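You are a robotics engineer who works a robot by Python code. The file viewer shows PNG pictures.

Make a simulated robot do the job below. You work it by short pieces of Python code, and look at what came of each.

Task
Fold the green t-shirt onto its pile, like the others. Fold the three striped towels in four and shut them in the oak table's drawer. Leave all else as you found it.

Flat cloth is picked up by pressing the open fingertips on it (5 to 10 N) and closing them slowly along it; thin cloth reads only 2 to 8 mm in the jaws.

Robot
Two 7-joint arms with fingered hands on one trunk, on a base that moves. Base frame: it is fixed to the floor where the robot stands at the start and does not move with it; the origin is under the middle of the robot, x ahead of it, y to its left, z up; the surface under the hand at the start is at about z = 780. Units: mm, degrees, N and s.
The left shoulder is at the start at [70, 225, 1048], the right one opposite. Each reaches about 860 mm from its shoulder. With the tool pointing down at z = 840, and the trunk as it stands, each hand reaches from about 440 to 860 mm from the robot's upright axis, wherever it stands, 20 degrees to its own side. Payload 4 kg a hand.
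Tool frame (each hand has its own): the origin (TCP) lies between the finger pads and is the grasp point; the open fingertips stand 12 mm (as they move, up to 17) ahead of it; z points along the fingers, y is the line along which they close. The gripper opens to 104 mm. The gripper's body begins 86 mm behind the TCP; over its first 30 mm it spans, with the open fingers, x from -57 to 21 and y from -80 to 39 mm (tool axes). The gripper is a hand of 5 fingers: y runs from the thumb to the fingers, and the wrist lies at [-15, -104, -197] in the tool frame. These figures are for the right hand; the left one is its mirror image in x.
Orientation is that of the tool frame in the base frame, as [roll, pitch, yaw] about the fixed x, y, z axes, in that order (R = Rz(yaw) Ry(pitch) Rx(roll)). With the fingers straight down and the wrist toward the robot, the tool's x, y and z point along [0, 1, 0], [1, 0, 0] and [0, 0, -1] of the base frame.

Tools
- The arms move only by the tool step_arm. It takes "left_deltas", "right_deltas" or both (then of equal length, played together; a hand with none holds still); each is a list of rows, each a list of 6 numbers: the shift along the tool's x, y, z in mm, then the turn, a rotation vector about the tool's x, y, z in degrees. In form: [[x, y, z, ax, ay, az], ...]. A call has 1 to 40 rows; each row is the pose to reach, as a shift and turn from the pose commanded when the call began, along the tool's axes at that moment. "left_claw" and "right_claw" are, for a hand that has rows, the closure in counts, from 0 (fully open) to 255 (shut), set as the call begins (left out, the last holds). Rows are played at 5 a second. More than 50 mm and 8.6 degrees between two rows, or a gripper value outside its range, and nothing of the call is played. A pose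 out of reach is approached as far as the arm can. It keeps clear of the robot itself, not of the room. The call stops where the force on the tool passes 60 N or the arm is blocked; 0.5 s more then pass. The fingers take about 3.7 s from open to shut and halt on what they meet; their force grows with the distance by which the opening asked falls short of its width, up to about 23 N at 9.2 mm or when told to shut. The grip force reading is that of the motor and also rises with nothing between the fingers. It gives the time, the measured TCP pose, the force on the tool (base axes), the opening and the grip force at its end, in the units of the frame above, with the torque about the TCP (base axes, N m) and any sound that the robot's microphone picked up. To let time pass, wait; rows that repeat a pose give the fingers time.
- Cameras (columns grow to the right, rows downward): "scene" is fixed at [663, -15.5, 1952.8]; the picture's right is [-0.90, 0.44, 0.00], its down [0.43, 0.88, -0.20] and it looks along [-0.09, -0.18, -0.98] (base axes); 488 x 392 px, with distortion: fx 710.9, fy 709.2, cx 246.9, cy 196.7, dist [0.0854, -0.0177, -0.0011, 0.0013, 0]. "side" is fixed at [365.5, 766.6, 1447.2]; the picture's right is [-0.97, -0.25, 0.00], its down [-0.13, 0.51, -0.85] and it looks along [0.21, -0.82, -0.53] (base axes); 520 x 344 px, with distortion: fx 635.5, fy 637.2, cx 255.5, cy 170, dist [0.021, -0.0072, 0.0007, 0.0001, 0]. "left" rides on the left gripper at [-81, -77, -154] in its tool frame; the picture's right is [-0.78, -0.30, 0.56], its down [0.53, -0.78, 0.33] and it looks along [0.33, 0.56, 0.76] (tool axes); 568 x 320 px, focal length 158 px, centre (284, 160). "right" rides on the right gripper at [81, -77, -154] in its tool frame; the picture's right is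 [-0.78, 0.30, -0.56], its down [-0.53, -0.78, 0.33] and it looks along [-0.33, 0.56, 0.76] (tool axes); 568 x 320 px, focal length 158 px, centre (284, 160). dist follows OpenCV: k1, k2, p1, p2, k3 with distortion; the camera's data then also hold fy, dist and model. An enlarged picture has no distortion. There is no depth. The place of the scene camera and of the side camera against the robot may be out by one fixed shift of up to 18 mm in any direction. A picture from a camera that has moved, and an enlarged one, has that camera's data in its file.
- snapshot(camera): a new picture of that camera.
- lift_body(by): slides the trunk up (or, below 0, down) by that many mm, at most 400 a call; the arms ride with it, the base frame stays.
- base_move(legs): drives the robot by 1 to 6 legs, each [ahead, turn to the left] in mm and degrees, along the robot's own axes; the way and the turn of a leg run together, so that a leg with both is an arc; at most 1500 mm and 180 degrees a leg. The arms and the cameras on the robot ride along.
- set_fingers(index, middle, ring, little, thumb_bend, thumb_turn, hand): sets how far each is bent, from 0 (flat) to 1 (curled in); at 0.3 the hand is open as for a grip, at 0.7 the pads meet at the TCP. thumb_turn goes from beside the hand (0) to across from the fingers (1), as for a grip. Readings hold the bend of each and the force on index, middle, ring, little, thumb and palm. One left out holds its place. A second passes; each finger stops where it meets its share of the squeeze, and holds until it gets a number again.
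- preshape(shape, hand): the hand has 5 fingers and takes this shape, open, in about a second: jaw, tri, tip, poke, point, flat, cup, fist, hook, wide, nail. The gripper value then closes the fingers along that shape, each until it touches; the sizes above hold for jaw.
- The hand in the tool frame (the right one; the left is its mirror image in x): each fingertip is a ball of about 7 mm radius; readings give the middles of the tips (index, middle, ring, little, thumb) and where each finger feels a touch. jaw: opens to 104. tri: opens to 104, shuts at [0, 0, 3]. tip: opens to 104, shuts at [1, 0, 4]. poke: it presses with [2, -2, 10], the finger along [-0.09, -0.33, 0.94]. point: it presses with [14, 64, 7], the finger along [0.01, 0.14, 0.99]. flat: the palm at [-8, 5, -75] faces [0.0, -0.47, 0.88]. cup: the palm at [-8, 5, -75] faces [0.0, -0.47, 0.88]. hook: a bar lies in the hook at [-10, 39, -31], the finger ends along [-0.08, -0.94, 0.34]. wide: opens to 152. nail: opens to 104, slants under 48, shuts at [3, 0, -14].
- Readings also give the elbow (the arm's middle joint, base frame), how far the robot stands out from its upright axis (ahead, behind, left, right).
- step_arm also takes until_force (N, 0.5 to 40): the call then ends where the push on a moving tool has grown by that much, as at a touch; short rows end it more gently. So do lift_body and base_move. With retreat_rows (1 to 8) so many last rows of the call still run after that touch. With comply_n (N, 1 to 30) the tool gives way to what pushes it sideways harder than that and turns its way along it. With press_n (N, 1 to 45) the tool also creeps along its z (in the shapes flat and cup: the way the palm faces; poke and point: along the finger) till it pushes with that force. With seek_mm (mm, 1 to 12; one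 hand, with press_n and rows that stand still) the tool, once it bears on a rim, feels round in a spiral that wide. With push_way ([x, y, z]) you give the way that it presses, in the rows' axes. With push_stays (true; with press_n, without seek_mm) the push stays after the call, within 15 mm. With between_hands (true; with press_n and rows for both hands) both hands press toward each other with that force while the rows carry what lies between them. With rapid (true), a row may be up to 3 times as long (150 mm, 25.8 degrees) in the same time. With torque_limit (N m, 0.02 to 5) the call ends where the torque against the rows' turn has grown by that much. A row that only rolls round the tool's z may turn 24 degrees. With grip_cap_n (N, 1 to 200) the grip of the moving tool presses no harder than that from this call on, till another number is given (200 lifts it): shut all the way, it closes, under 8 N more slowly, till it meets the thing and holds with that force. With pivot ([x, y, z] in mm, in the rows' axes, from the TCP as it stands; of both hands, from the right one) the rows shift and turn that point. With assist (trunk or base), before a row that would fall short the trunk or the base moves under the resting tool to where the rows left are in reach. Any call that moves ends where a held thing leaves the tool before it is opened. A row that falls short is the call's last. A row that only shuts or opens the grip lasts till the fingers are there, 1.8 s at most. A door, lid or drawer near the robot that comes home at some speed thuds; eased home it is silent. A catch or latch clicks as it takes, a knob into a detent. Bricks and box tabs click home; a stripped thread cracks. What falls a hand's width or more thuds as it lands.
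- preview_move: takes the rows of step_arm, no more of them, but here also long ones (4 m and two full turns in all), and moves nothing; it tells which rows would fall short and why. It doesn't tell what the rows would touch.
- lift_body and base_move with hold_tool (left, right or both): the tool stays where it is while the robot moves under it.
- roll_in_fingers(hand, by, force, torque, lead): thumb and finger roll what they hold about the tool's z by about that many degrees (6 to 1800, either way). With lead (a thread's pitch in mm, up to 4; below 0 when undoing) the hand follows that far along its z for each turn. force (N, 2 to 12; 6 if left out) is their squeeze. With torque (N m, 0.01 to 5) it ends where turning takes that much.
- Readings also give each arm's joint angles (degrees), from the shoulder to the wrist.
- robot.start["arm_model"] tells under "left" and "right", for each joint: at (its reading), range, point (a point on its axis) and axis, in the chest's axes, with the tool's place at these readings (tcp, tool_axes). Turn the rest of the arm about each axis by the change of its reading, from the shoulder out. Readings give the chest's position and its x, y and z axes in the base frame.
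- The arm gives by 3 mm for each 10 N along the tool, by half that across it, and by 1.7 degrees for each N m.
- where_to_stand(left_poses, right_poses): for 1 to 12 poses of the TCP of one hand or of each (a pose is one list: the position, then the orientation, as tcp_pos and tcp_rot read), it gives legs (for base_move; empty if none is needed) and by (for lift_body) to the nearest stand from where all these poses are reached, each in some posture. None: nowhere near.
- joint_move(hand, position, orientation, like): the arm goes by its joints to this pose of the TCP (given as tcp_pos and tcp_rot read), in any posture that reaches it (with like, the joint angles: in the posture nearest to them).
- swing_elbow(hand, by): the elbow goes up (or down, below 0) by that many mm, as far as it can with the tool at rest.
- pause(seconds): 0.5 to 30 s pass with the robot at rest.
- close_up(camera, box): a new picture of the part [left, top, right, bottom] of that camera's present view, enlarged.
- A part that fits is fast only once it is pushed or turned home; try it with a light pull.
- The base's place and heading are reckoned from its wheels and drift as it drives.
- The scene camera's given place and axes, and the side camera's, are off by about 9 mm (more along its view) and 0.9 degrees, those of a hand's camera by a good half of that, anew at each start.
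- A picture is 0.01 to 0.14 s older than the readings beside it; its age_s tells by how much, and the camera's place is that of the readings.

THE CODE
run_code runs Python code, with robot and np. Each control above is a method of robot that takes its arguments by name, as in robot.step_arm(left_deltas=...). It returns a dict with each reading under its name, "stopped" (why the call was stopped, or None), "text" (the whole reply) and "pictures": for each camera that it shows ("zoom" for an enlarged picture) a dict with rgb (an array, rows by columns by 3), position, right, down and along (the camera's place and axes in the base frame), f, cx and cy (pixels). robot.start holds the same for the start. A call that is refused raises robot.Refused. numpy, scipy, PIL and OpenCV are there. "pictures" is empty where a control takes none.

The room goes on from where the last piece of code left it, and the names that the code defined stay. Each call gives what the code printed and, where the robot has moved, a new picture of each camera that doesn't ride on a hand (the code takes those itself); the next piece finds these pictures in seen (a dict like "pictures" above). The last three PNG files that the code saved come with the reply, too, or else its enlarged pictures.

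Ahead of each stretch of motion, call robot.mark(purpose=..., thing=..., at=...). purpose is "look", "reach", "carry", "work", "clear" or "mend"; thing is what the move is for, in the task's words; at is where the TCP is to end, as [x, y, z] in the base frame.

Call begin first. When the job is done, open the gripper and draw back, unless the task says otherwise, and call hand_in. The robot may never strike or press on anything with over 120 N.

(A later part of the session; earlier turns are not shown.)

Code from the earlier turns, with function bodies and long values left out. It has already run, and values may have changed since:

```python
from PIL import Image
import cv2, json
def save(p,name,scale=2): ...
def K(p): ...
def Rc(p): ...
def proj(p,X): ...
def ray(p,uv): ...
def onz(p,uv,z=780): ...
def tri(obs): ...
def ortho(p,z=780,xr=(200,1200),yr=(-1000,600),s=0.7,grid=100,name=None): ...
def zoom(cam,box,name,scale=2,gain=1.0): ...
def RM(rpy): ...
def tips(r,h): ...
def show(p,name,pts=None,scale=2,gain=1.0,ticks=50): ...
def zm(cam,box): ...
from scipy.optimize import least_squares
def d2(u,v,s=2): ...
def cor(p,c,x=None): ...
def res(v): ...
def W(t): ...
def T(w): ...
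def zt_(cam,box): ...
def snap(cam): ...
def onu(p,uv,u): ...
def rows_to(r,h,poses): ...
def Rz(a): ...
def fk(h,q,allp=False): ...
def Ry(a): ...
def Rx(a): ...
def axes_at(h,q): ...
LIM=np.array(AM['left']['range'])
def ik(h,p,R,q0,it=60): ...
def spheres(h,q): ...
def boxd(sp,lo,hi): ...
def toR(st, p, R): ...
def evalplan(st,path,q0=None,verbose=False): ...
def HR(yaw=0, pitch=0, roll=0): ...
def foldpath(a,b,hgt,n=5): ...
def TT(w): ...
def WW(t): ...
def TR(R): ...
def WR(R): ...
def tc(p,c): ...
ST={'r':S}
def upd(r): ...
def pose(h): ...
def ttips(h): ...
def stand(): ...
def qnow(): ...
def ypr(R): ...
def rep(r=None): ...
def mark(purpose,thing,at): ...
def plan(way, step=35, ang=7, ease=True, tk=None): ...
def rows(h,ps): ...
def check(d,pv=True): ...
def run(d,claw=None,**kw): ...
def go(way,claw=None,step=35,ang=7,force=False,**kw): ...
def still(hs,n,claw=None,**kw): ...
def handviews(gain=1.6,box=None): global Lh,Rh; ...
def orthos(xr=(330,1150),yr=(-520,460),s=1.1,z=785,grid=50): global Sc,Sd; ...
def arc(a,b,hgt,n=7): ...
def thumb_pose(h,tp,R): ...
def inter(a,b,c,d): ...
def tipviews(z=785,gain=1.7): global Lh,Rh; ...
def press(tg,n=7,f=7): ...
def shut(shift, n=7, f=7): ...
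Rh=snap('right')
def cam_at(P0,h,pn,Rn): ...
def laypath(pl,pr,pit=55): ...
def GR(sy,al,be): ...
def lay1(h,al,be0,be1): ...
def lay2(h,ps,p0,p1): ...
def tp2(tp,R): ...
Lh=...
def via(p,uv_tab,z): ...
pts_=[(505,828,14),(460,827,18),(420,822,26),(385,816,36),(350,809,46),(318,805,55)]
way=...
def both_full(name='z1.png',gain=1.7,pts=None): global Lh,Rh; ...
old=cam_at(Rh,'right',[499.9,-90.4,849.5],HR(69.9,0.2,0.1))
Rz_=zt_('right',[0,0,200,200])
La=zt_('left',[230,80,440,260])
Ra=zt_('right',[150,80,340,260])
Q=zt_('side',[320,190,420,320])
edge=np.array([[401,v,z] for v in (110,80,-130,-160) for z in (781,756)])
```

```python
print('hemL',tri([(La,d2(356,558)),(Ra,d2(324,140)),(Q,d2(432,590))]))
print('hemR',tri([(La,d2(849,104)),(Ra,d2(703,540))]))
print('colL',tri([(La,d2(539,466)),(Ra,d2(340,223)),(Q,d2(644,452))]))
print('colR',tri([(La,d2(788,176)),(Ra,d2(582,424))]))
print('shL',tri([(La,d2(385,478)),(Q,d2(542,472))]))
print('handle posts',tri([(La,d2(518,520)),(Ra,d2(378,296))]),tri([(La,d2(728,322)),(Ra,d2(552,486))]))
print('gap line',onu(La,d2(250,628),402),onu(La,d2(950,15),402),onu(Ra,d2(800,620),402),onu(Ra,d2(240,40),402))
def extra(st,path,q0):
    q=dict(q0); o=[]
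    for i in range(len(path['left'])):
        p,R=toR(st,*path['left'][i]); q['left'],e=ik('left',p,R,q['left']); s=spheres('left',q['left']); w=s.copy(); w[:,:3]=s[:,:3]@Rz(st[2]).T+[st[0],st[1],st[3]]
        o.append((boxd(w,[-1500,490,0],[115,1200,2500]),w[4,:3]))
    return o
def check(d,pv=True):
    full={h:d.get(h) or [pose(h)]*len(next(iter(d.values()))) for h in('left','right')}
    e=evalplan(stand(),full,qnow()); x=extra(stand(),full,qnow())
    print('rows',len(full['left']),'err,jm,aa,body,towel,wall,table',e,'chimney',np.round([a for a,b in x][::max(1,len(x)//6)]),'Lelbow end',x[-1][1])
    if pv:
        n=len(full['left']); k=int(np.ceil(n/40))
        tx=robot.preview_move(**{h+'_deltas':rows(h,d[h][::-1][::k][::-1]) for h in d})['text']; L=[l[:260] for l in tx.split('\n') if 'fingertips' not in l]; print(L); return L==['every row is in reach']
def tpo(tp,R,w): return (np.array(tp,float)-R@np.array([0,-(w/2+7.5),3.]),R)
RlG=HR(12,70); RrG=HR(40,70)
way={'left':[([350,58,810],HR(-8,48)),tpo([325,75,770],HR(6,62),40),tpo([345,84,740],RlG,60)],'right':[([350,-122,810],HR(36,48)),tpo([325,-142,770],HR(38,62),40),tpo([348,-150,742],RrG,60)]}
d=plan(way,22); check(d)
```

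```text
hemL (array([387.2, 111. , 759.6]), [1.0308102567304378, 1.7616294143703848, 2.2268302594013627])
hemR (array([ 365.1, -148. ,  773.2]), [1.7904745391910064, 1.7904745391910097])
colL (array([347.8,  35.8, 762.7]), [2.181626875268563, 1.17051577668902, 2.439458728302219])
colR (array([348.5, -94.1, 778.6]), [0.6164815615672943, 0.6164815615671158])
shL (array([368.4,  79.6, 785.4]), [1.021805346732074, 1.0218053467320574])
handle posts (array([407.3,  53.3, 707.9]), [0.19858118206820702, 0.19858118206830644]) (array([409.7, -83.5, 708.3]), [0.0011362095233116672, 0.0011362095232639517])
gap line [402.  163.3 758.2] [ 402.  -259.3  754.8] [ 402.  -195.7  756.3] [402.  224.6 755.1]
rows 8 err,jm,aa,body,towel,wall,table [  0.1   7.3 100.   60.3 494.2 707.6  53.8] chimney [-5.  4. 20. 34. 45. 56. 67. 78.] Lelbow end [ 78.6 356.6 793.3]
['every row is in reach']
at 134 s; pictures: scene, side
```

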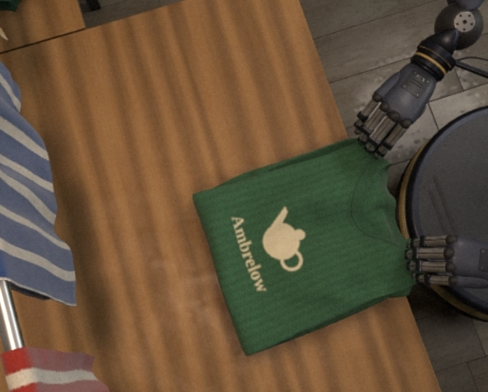

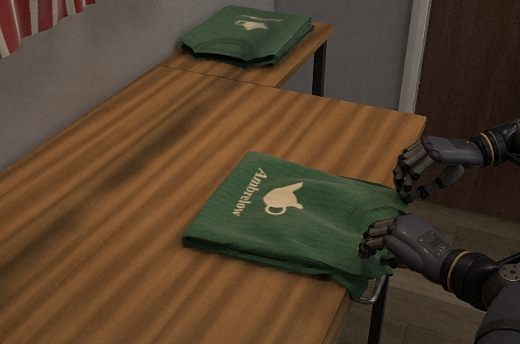

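```python
way={'left':[([362,60,816],HR(-4,44)),tpo([325,75,778],HR(10,58),30),tpo([345,84,738],RlG,60)],'right':[([350,-122,814],HR(36,48)),tpo([322,-142,775],HR(38,62),30),tpo([345,-152,742],RrG,60)]}
d=plan(way,22,ang=6); ok=check(d)
mark('reach','green t-shirt',way['left'][-1][0])
if ok:
    r=run({h:d[h][:4] for h in d}); rep(r)
    if not r['stopped']:
        r=run({h:d[h][4:] for h in d},claw=108); rep(r)
La=zt_('left',[230,80,440,260]); Ra=zt_('right',[150,80,340,260]); Q=zt_('side',[320,200,440,344])
show(La,'z1.png',edge,gain=1.9);show(Ra,'z2.png',edge,gain=1.9);show(Q,'z3.png',ttips('left'),gain=2.2); print(ttips('left'),ttips('right'))
```

```text
rows 10 err,jm,aa,body,towel,wall,table [  0.1   6.9  93.9  54.2 491.8 705.8  56.5] chimney [-1.  8. 21. 39. 51. 59. 69. 73. 75. 79.] Lelbow end [ 74.5 355.6 792.3]
['every row is in reach']
t 135.4 stopped None stand [ -45.6   16.8   -0.8 1099.6]
left [361.2  60.6 816.2] [-5.2 43.9  0. ] F [0.5, -0.6, 1.0] w 7.6 g 0.0 ff [0.0, 0.0, 0.1, 0.1, 0.0, 0.1] elb [149.8 401.1 838. ]
right [ 350.3 -122.3  814.3] [35.7 48.1 -0.1] F [-4.9, -0.3, -1.8] w 8.2 g 0.2 ff [0.0, 0.1, 0.1, 0.0, 0.0, 0.1] elb [  39.9 -515.3  975. ]
t 137.2 stopped None stand [ -46.4   16.7   -0.8 1098.9]
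left [354.9  86.7 774.8] [11.8 70.1 -0. ] F [0.0, -0.1, -0.2] w 58.4 g 0.0 ff [0.0, 0.1, 0.0, 0.0, 0.1, 0.0] elb [ 98.8 359.4 799. ]
right [ 352.1 -144.7  779.5] [40.5 70.  -0.1] F [-4.5, 1.6, -2.4] w 59.4 g 0.0 ff [0.0, 0.1, 0.0, 0.0, 0.1, 0.1] elb [  41.8 -495.7  936. ]
[[372.9  84.4 808.1]
 [369.2 100.9 808. ]
 [361.7 116.7 808.8]
 [348.8 129.3 816.4]
 [345.6  85.1 738.5]] [[ 361.3 -129.1  813.7]
 [ 371.7 -142.8  812.9]
 [ 379.4 -157.2  814.9]
 [ 380.8 -175.   821.4]
 [ 344.7 -150.9  743.2]]
at 137 s; pictures: scene, side, z1.png, z2.png, z3.png
```

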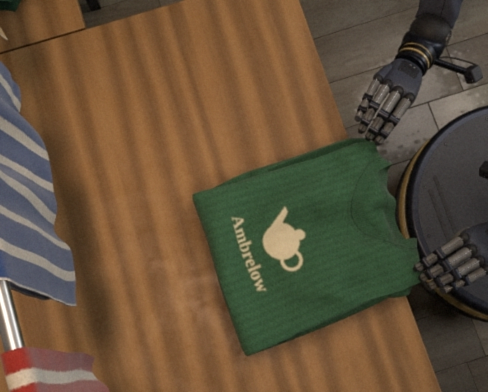

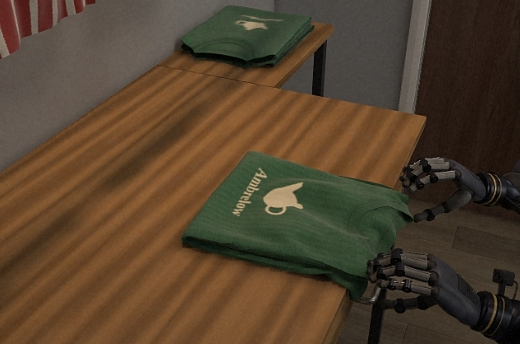

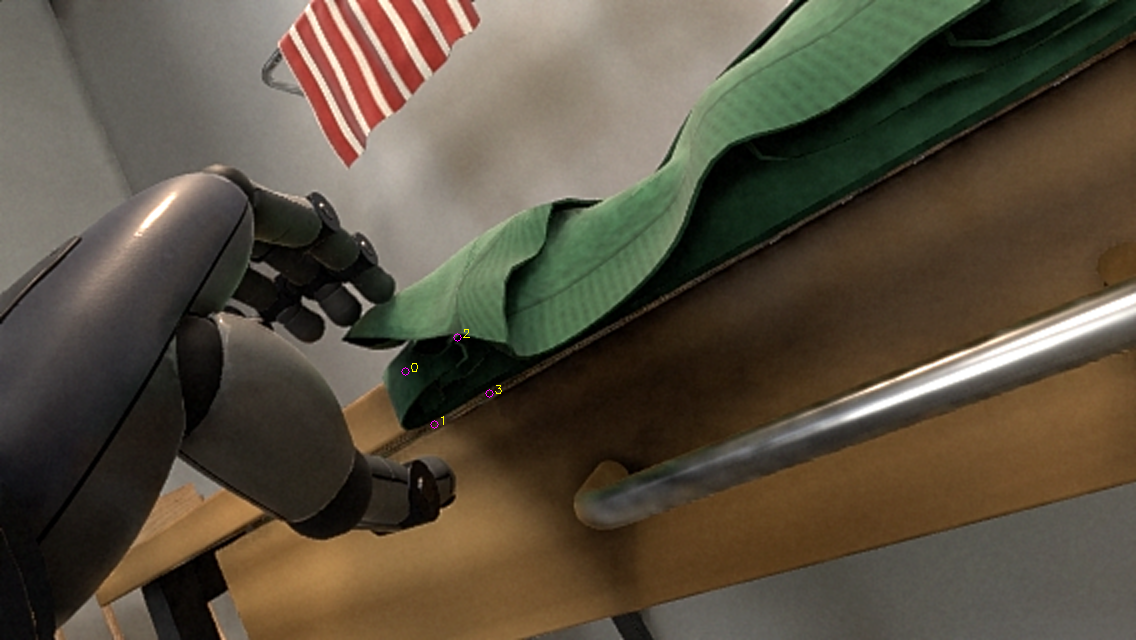

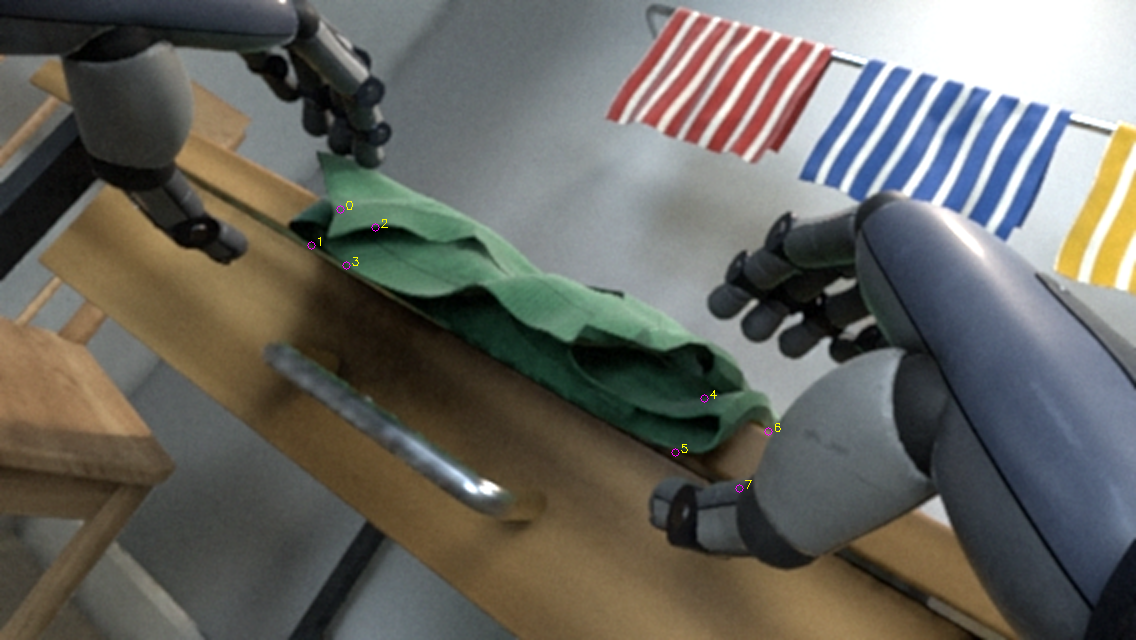

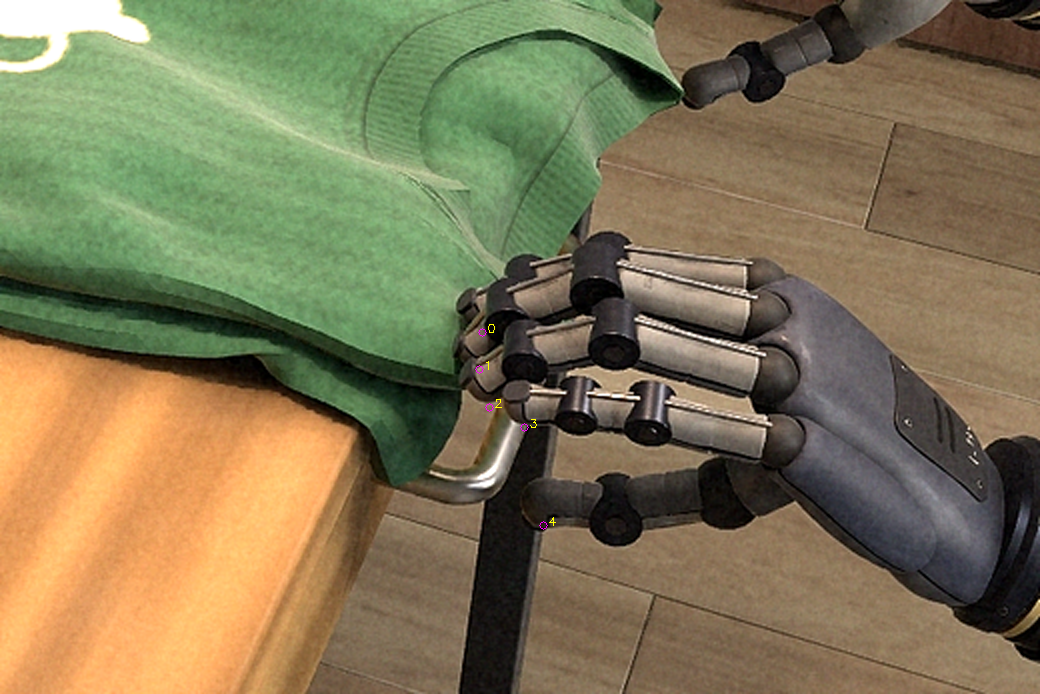

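```python
print('topL corner',tri([(La,d2(342,341)),(Ra,d2(317,152))]))
mark('reach','green t-shirt',[397,80,800])
Lp=[tpo(p,RlG,w) for p,w in [([352,84,739],64),([360,83,739],69),([368,82,739],75),([376,81,740],80),([384,80,741],84),([391,80,744],84),([395,80,749],84),([393.5,80,757],84),([393,80,767],84),([393,80,777],84),([394,80,786],84)]]
Rp=[tpo(p,RrG,w) for p,w in [([352,-146,743],64),([360,-141,743],69),([368,-136,743],75),([376,-132,743],80),([384,-129,743],84),([390,-128,745],84),([393,-128,750],84),([392,-128,758],84),([392,-128,768],84),([392,-128,778],84),([393,-128,787],84)]]
d={'left':Lp,'right':Rp}
if check(d):
    r=run(d,claw=46,until_force=9); rep(r)
La=zt_('left',[230,80,440,260]); Ra=zt_('right',[150,80,340,260]); Q=zt_('side',[300,180,420,324])
show(La,'z1.png',edge,gain=1.9);show(Ra,'z2.png',edge,gain=1.9);show(Q,'z3.png',gain=2.2); print(ttips('left'),ttips('right'))
```

```text
topL corner (array([367.3, 105.6, 798.7]), [0.3230375910602362, 0.32303759106010954])
rows 11 err,jm,aa,body,towel,wall,table [  0.1   8.9  87.8  91.9 464.3 676.   27.9] chimney [77. 80. 82. 85. 87. 89. 90. 90. 90. 91. 92.] Lelbow end [ 81.9 343.2 789.5]
['every row is in reach']
t 142.0 stopped None stand [ -46.4   16.6   -0.8 1098.9]
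left [407.6  82.6 833.3] [12.3 69.8  0. ] F [-0.7, 1.1, 0.8] w 83.6 g 0.0 ff [0.0, 0.1, 0.0, 0.0, 1.4, 0.1] elb [132.8 355.8 808. ]
right [ 403.8 -119.4  833.6] [40.  69.8 -0. ] F [-9.5, -0.6, -3.7] w 85.2 g 0.0 ff [0.0, 0.1, 0.1, 0.1, 2.2, 0.0] elb [  63.3 -491.2  931. ]
[[429.6  81.  879.1]
 [425.7  98.  877.7]
 [419.8 113.4 880.6]
 [401.4 124.2 885.3]
 [393.2  79.6 785.7]] [[ 416.5 -101.1  879.3]
 [ 426.8 -114.4  880.3]
 [ 434.4 -128.9  880.5]
 [ 432.4 -150.3  884.5]
 [ 391.2 -128.6  784.6]]
at 142 s; pictures: scene, side, z1.png, z2.png, z3.png
```

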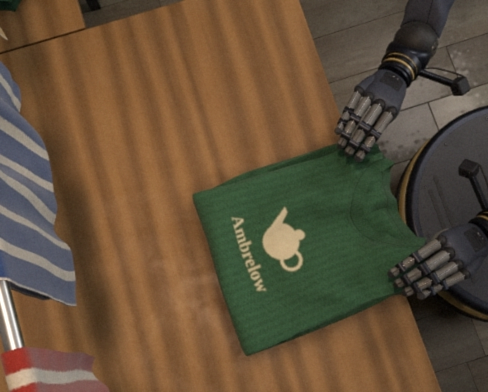

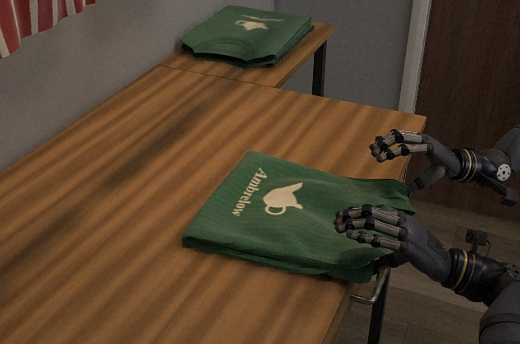

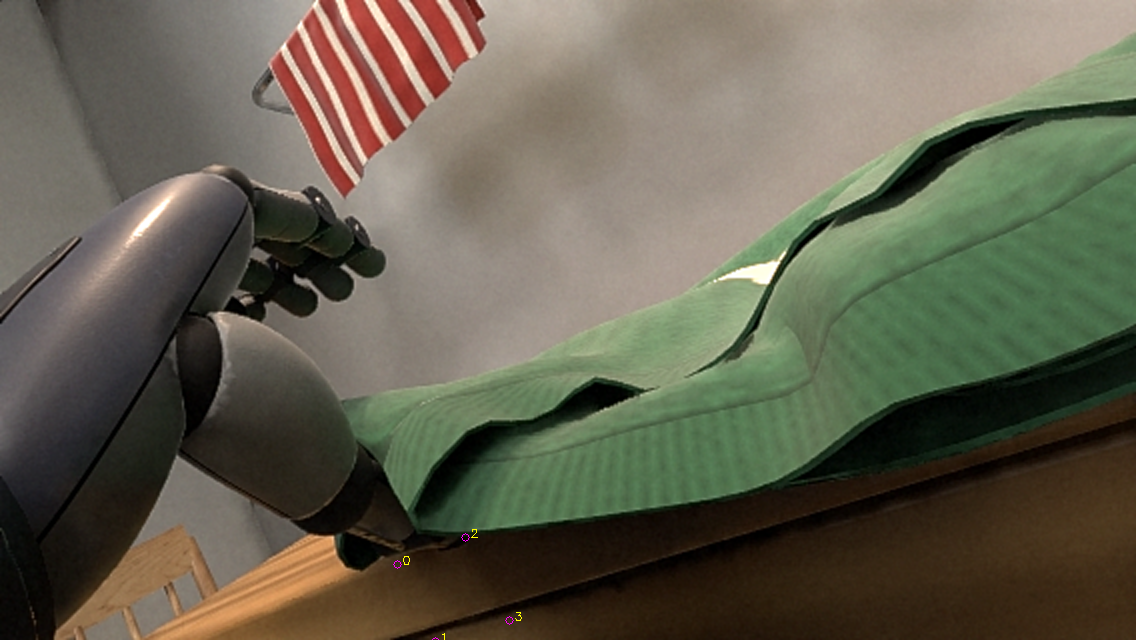

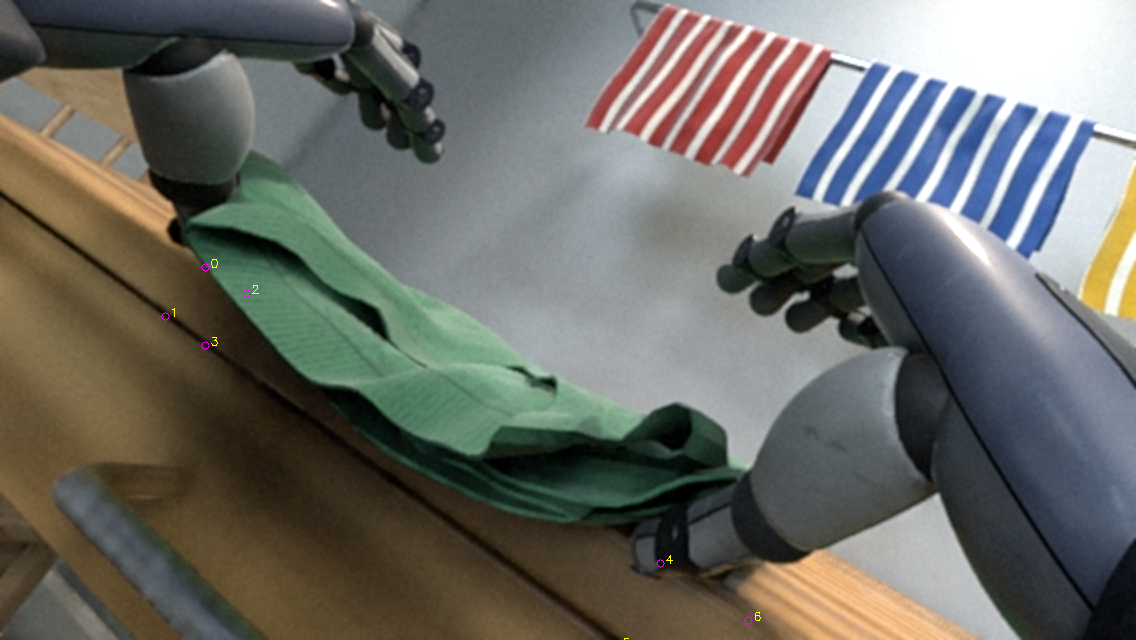

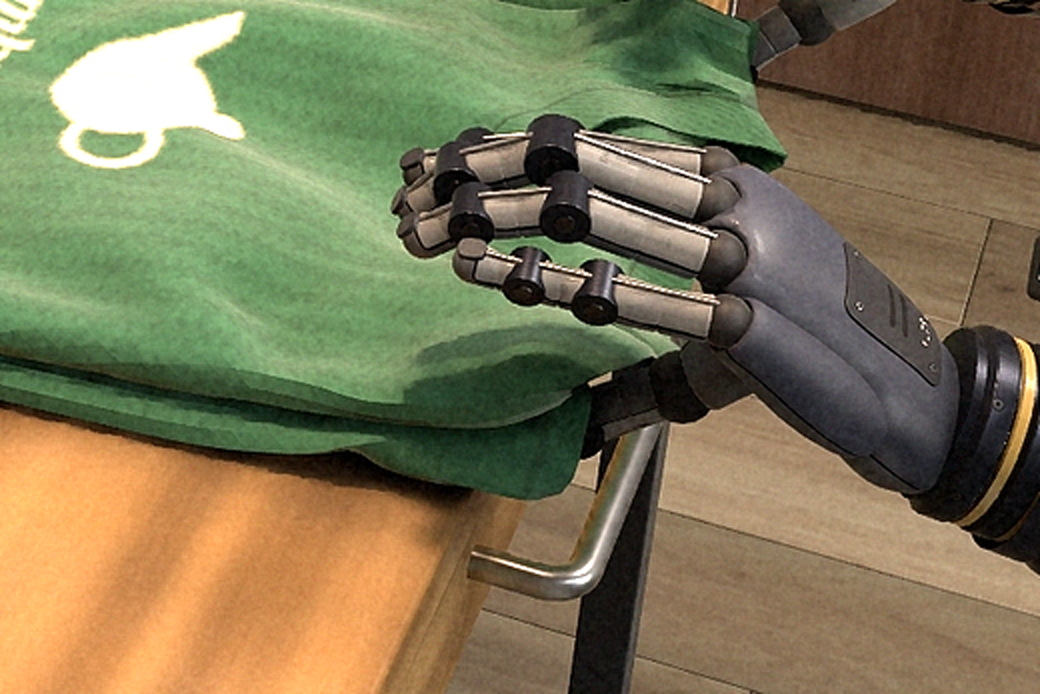

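```python
pl,_=pose('left');pr,_=pose('right')
n=15
d={'left':[(pl+(np.array([400,81,811])-pl)*min(1,max(0,(i-1)/(n-2))),RlG) for i in range(n+1)],'right':[(pr+(np.array([398,-124,811])-pr)*min(1,max(0,(i-1)/(n-2))),RrG) for i in range(n+1)]}
r=run(d,claw=255); rep(r)
La=zt_('left',[230,80,440,260]); Ra=zt_('right',[150,80,340,260]); Q=zt_('side',[300,180,420,324])
show(La,'z1.png',gain=1.9);show(Ra,'z2.png',gain=1.9);show(Q,'z3.png',gain=2.2); print(ttips('left'),ttips('right'))
```

```text
t 146.3 stopped None stand [ -47.    16.4   -0.8 1098.8]
left [395.3  78.7 809.1] [11.6 69.   0.2] F [-12.4, -0.7, 0.8] w 0.0 g 22.9 ff [0.0, 0.0, 0.0, 0.0, 11.8, 0.0] elb [121.8 355.  803. ]
right [ 397.9 -124.6  811. ] [40.  69.9 -0.1] F [-7.2, -0.8, 1.3] w 0.0 g 22.9 ff [0.1, 0.1, 0.1, 0.0, 0.0, 0.0] elb [  61.7 -487.4  926. ]
[[399.1  73.3 807.1]
 [397.6  90.7 807.9]
 [389.6 105.8 808.7]
 [376.3 118.5 815.8]
 [392.1  79.9 787.2]] [[ 397.3 -116.4  813.3]
 [ 410.5 -128.3  812.4]
 [ 416.2 -145.3  811.4]
 [ 418.1 -164.4  816.2]
 [ 397.2 -125.2  796.3]]
at 147 s; pictures: scene, side, z1.png, z2.png, z3.png
```

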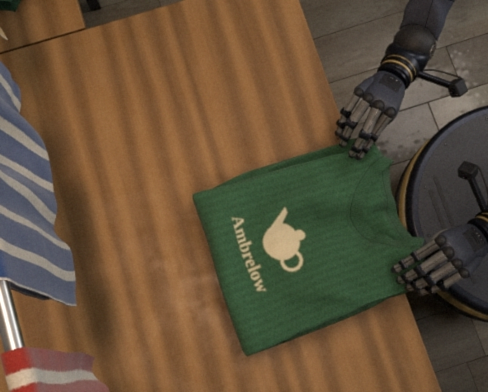

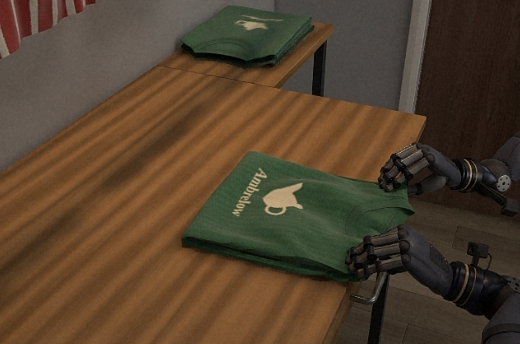

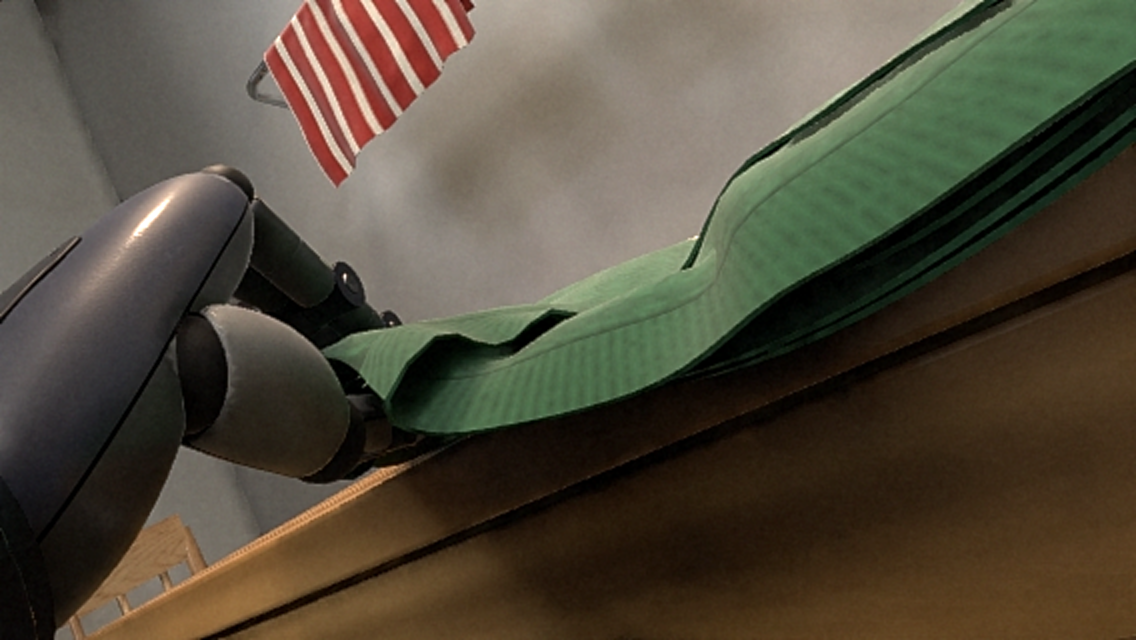

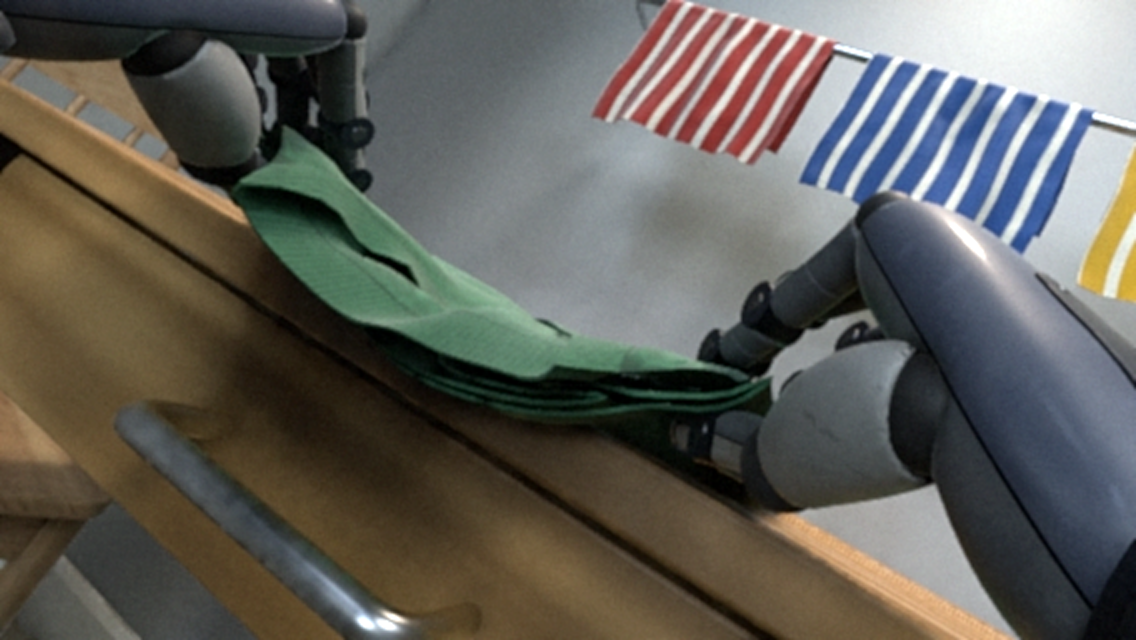

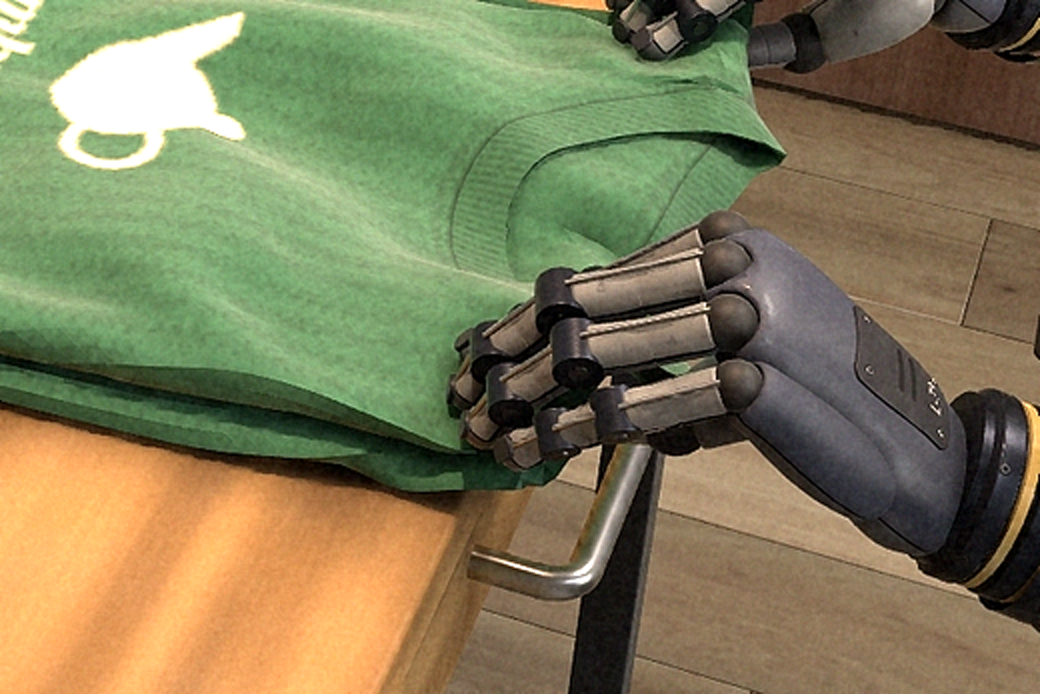

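```python
mark('carry','green t-shirt',[430,110,1090])
way={'left':[([388,79,818],RlG),([396,81,860],HR(12,66)),([425,92,980],HR(12,54)),([435,108,1085],HR(12,44))],
     'right':[([392,-125,822],RrG),([398,-124,862],HR(40,66)),([427,-113,982],HR(38,54)),([437,-97,1087],HR(36,44))]}
d=plan(way,26,ang=6); ok=check(d)
if ok:
    r=run({h:d[h][:4] for h in d}); rep(r); print(ttips('left'))
    La=zt_('left',[230,80,440,260]); Ra=zt_('right',[150,80,340,260]); Q=zt_('side',[280,150,420,310])
    show(La,'z1.png',gain=1.9);show(Ra,'z2.png',gain=1.9);show(Q,'z3.png',gain=2.2)
```

```text
rows 13 err,jm,aa,body,towel,wall,table [  0.1   3.1  74.9  62.7 343.7 631.7  55.3] chimney [ 82.  86. 102. 138. 189. 206. 216.] Lelbow end [229.3 154.  853. ]
['every row is in reach']
t 148.3 stopped None stand [ -45.6   16.6   -0.8 1099.2]
left [405.6  84.5 886.3] [12.1 64.6 -0. ] F [0.2, -1.3, -1.0] w 0.0 g 9.6 ff [0.0, 0.0, 0.1, 0.1, 0.0, 0.1] elb [143.3 353.5 811. ]
right [ 403.5 -122.8  885.2] [39.5 63.5  0.3] F [-5.3, 1.1, -4.0] w 0.0 g 23.1 ff [0.0, 0.0, 0.0, 0.0, 0.0, 0.0] elb [  54.1 -508.9  965. ]
[[411.   79.9 886.6]
 [407.7  96.8 884.9]
 [399.7 111.6 885.8]
 [386.7 124.3 893.7]
 [402.9  85.5 867.9]]
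at 150 s; pictures: scene, side, z1.png, z2.png, z3.png
```

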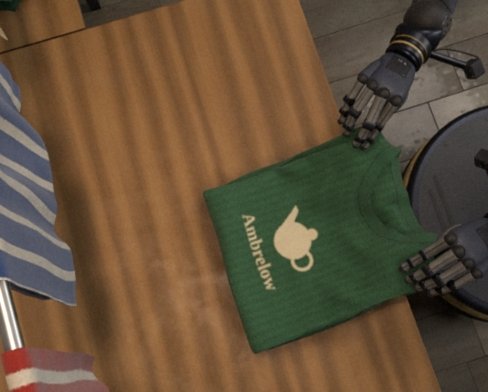

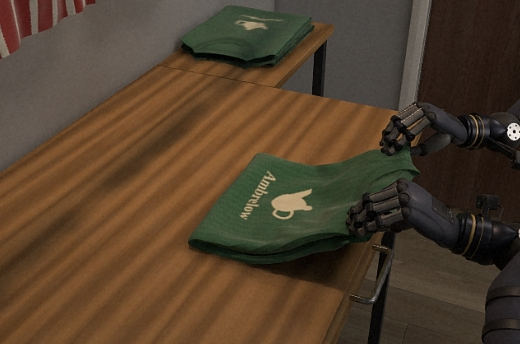

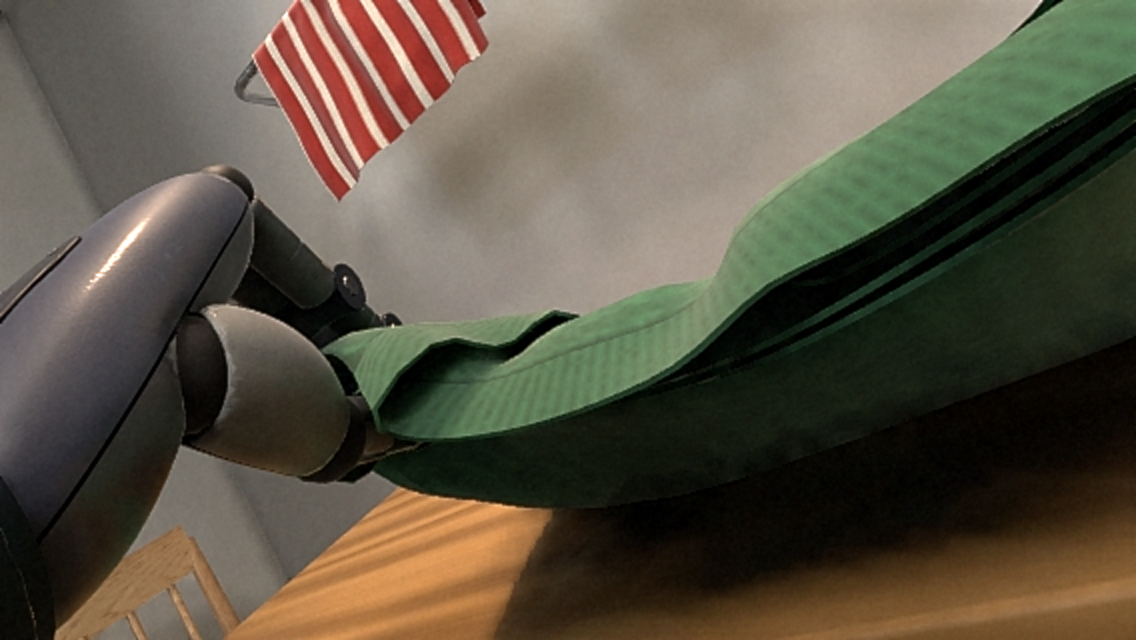

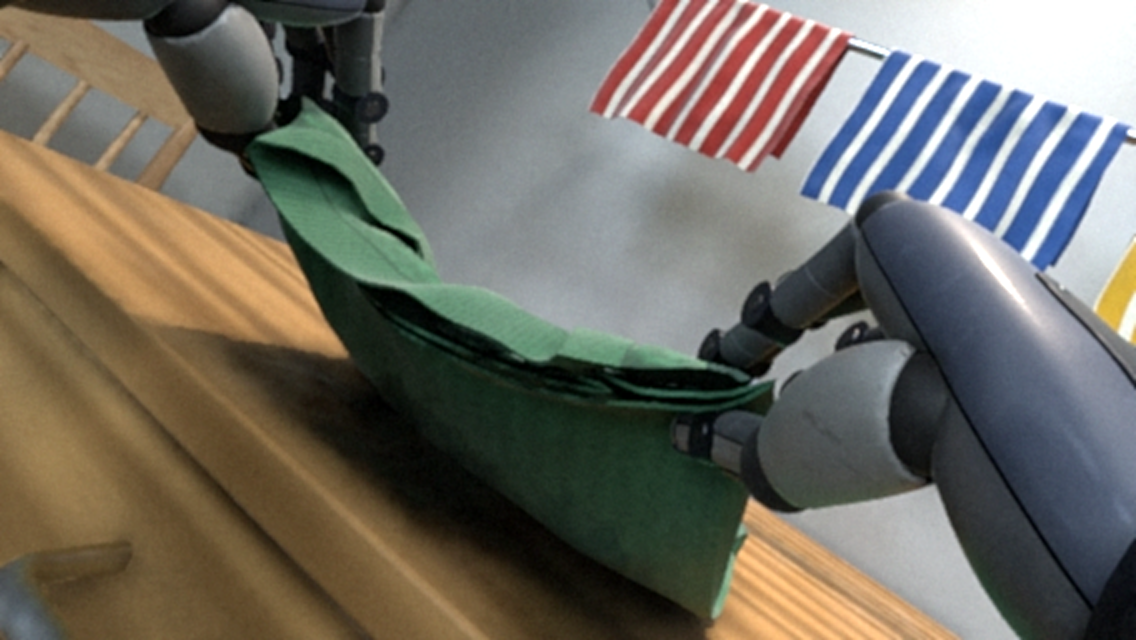

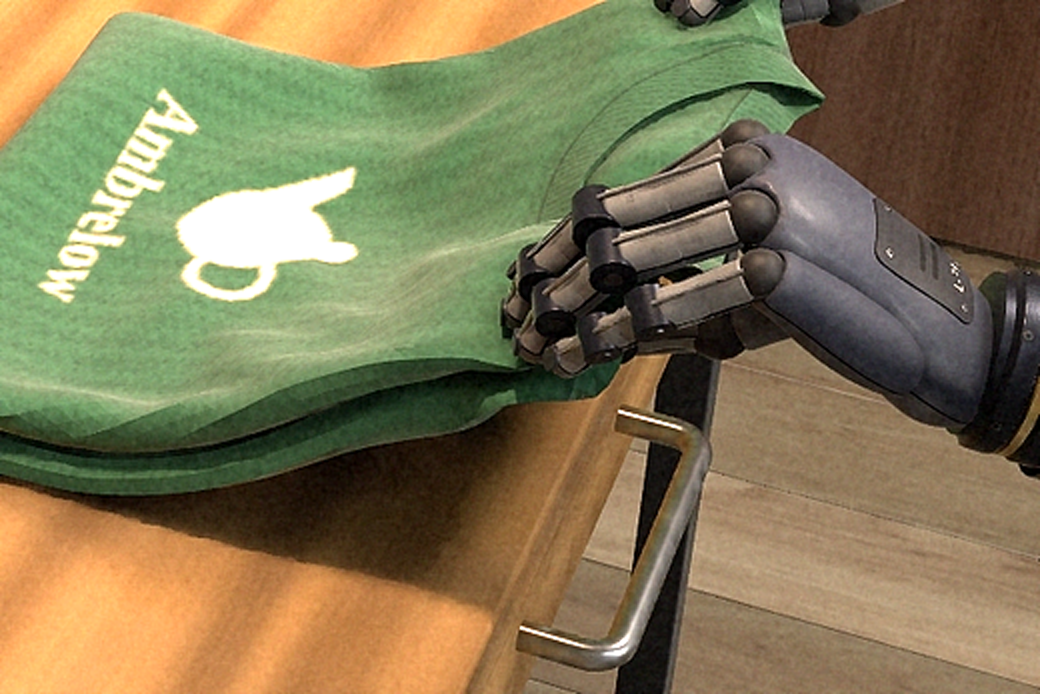

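```python
way={'left':[([450,92,980],HR(12,55)),([485,100,1082],HR(12,46))],
     'right':[([450,-115,980],HR(38,55)),([485,-107,1082],HR(36,46))]}
r=go(way,step=26,ang=6)
r=upd(robot.lift_body(by=50)); rep(r)
both_full(); Q=zt_('side',[220,0,520,250]); show(Q,'z3.png',gain=2)
```

```text
rows 10 err,jm,aa,body,towel,wall,table [  0.1   9.2  77.9  75.1 296.9 584.7 112.9] chimney [ 90.  99. 111. 129. 150. 172. 188. 196. 201. 205.] Lelbow end [253.2 198.6 861.6]
['every row is in reach']
t 156.5 stopped None stand [ -45.7   16.7   -0.8 1099.4]
left [ 484.4  100.7 1081.8] [12.  46.2  0.2] F [1.5, -0.4, -1.3] w 0.0 g 10.2 ff [0.0, 0.1, 0.0, 0.0, 0.1, 0.0] elb [284.  253.7 892. ]
right [ 484.4 -107.  1082.8] [35.7 46.1 -0.3] F [-5.6, -0.1, -3.3] w 0.0 g 23.5 ff [0.1, 0.1, 0.0, 0.1, 0.0, 0.1] elb [ 161.4 -508.7 1103. ]
t 157.9 stopped None stand [ -45.5   16.6   -0.8 1149.1]
left [ 484.6  100.3 1131. ] [12.  46.1 -0.3] F [0.6, -0.2, 0.0] w 0.0 g 10.0 ff [0.0, 0.0, 0.0, 0.0, 0.0, 0.1] elb [285.9 255.  944. ]
right [ 484.8 -107.2 1132.2] [35.8 46.2 -0.2] F [-4.3, -0.4, -1.9] w 0.0 g 22.9 ff [0.0, 0.0, 0.0, 0.0, 0.0, 0.0] elb [ 160.4 -508.9 1155. ]
at 159 s; pictures: scene, side, z1.png, z3.png
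```

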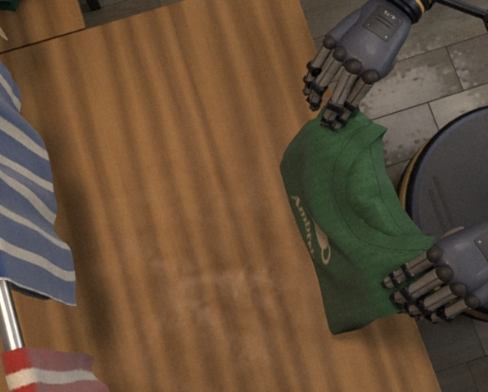

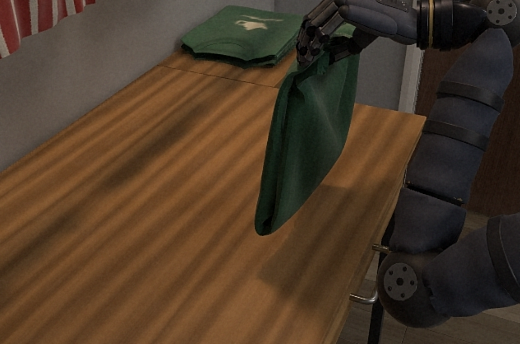

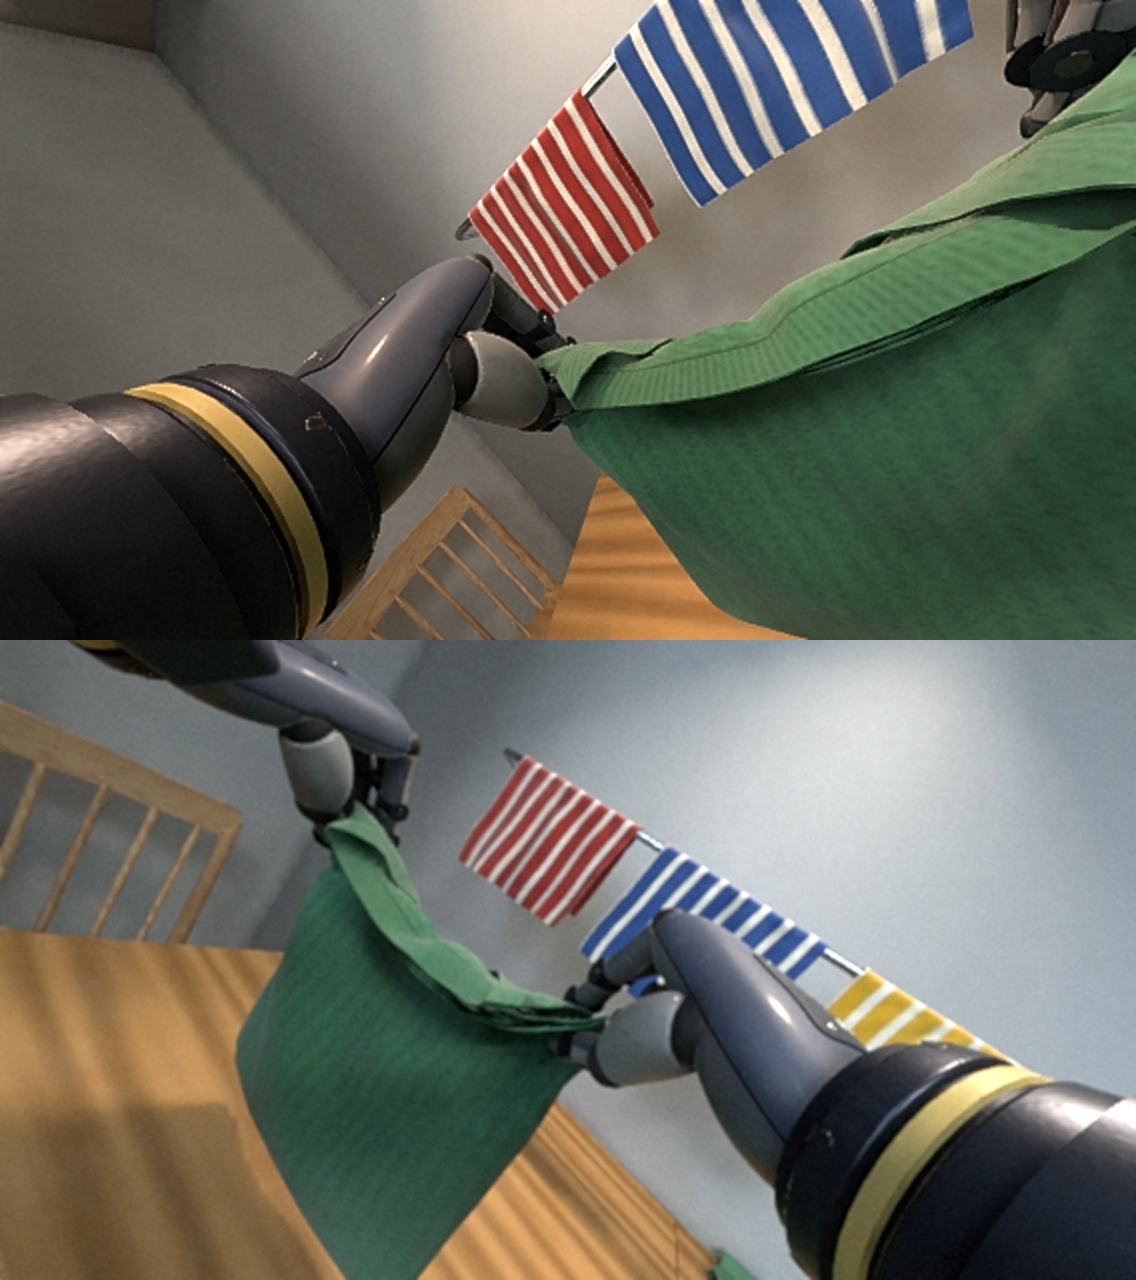

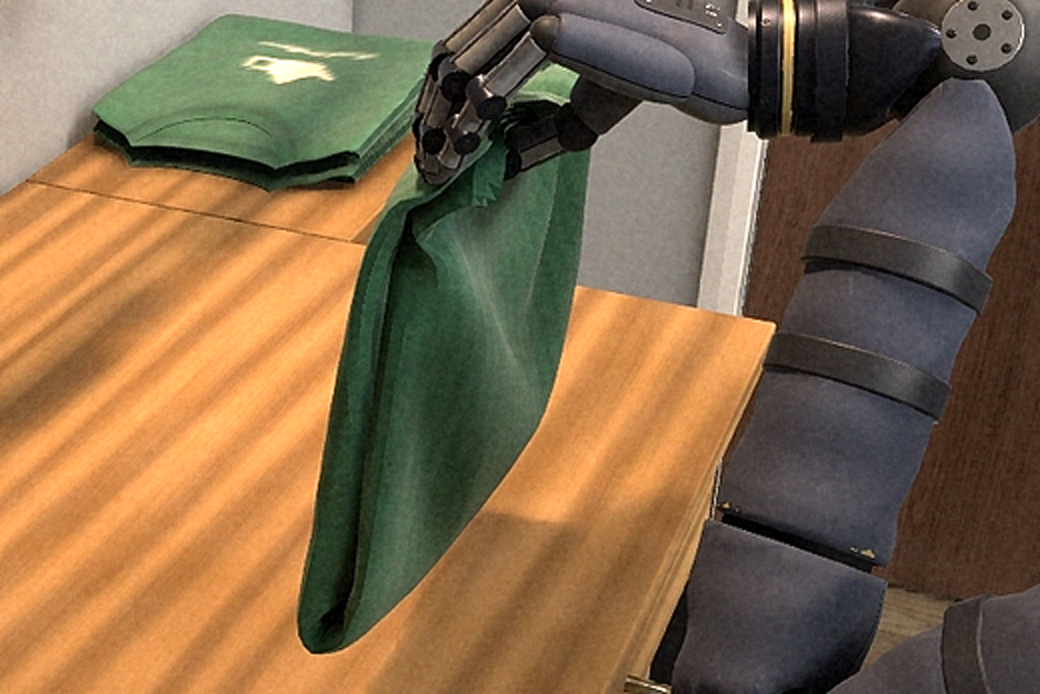

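```python
Lz=zt_('left',[215,110,375,270]); old=cam_at(Lz,'left',[412.7,57.4,806.4],HR(-90,25.1,0.3))
print('seen floor t=84',[onz(old,d2(*uv),0)[:2] for uv in [(665,140),(860,0),(1000,0),(1135,0),(1135,120),(1135,245)]])
old=cam_at(Lh,'left',[431.8,-235.3,808.5],HR(-45,0.9,0.2))
print('seen floor t=7',[onz(old,d2(*uv),0)[:2] for uv in [(1135,40),(1135,200),(1135,400),(1135,520)]])
# elbow options for the right arm
def ik_elbow(h,p,R,q0,zt):
    def f(q):
        t,Rt,ps,ax=axes_at(h,q); return np.r_[p-t,200*cv2.Rodrigues(R@Rt.T)[0].ravel(),0.3*(ps[3][2]-zt)]
    s=least_squares(f,np.clip(q0,LIM[:,0]+1,LIM[:,1]-1),bounds=(LIM[:,0],LIM[:,1])); return s.x,axes_at(h,s.x)[2][3],np.linalg.norm(s.fun[:6])
q=qnow()['right']; p,R=toR(stand(),*pose('right'))
for dz in (-50,-100,-150,-200,-240):
    q,e,err=ik_elbow('right',p,R,q,dz); print(dz,np.round(q),e,round(err,1))
```

```text
seen floor t=84 [array([  524.7, -1294.4]), array([  -45.6, -1327.1]), array([ -186.5, -1025.6]), array([-279.1, -827.2]), array([-110.8, -605. ]), array([  26.3, -424.2])]
seen floor t=7 [array([  -53.5, -1287.4]), array([ -63.8, -899.9]), array([ -74.1, -517.4]), array([ -79.2, -327.9])]
-50 [ 68.  64. -55. 131.  42. -37.  48.] [ 222.6 -513.9  -50. ] 0.0
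-100 [ 53.  57. -37. 131.  46. -44.  36.] [ 232.  -495.1 -100. ] 0.0
-150 [ 44.  48. -24. 131.  49. -52.  26.] [ 242.7 -463.5 -150. ] 0.0
-200 [ 39.  35. -13. 131.  49. -63.  15.] [ 255.6 -411.4 -200. ] 0.0
-240 [ 36.  19.  -4. 131.  47. -76.   3.] [ 269.8 -333.1 -240. ] 0.0
at 159 s; pictures: 272_zoom.png
```

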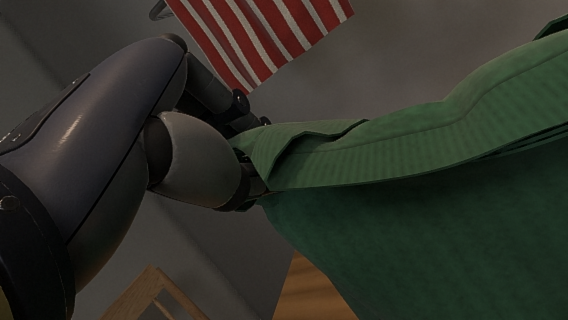

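```python
def simbase(st,legs):
    u,v,h=st[:3]; o=[]
    for a,t in legs:
        for k in range(20):
            h+=t/40; u+=a/20*np.cos(np.radians(h)); v+=a/20*np.sin(np.radians(h)); h+=t/40; o.append((u,v,h))
    o=np.array(o); print('end',o[-1],'leg clearance',np.linalg.norm(o[:,:2]-[423,-468],axis=1).min()-270); return o
legs=[[0,-73.5],[700,0],[112,77]]
simbase(stand(),legs)
mark('carry','green t-shirt',[755,-604,1131])
r=upd(robot.swing_elbow(hand='right',by=-235)); rep(r); print(r['stands out'])
r=upd(robot.base_move(legs=legs[:1])); rep(r); print(r['text'].split('stands out')[1])
both_full()
```

```text
end [ 228.2 -717.9    2.7] leg clearance 46.82143301791689
t 160.9 stopped None stand [ -45.4   17.3   -0.8 1148.9]
left [ 484.7  100.7 1131.3] [12.  46.  -0.3] F [0.1, -1.9, -2.5] w 0.0 g 10.3 ff [0.0, 0.0, 0.1, 0.0, 0.0, 0.1] elb [286.1 254.  943. ]
right [ 485.2 -106.9 1132.3] [35.8 46.2 -0.1] F [-5.0, -1.1, -2.8] w 0.0 g 23.0 ff [0.0, 0.1, 0.0, 0.0, 0.0, 0.1] elb [ 213.4 -354.4  923. ]
[560.0, 270.0, 320.0, 440.0]
t 164.9 stopped None stand [ -45.9   16.4  -75.9 1148.9]
left [ 171.  -474.4 1131.9] [-63.1  46.   -0.3] F [0.7, -0.4, -0.1] w 0.0 g 10.1 ff [0.1, 0.0, 0.0, 0.0, 0.1, 0.0] elb [ 268.3 -243.2  943. ]
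right [ -29.8 -527.8 1132.4] [-39.4  46.2  -0.2] F [-1.7, 6.3, -3.6] w 0.0 g 22.7 ff [0.0, 0.1, 0.0, 0.0, 0.0, 0.0] elb [-338.7 -329.4  923. ]
: [560.0, 270.0, 320.0, 440.0]
chest position: [-42.7, 23.5, 1148.9]
chest axes: [[0.0856, -0.9963, -0.0003], [0.9963, 0.0856, 0.0001], [-0.0001, -0.0003, 1.0]]
stops so far: 1
at 166 s; pictures: scene, side, z1.png
```

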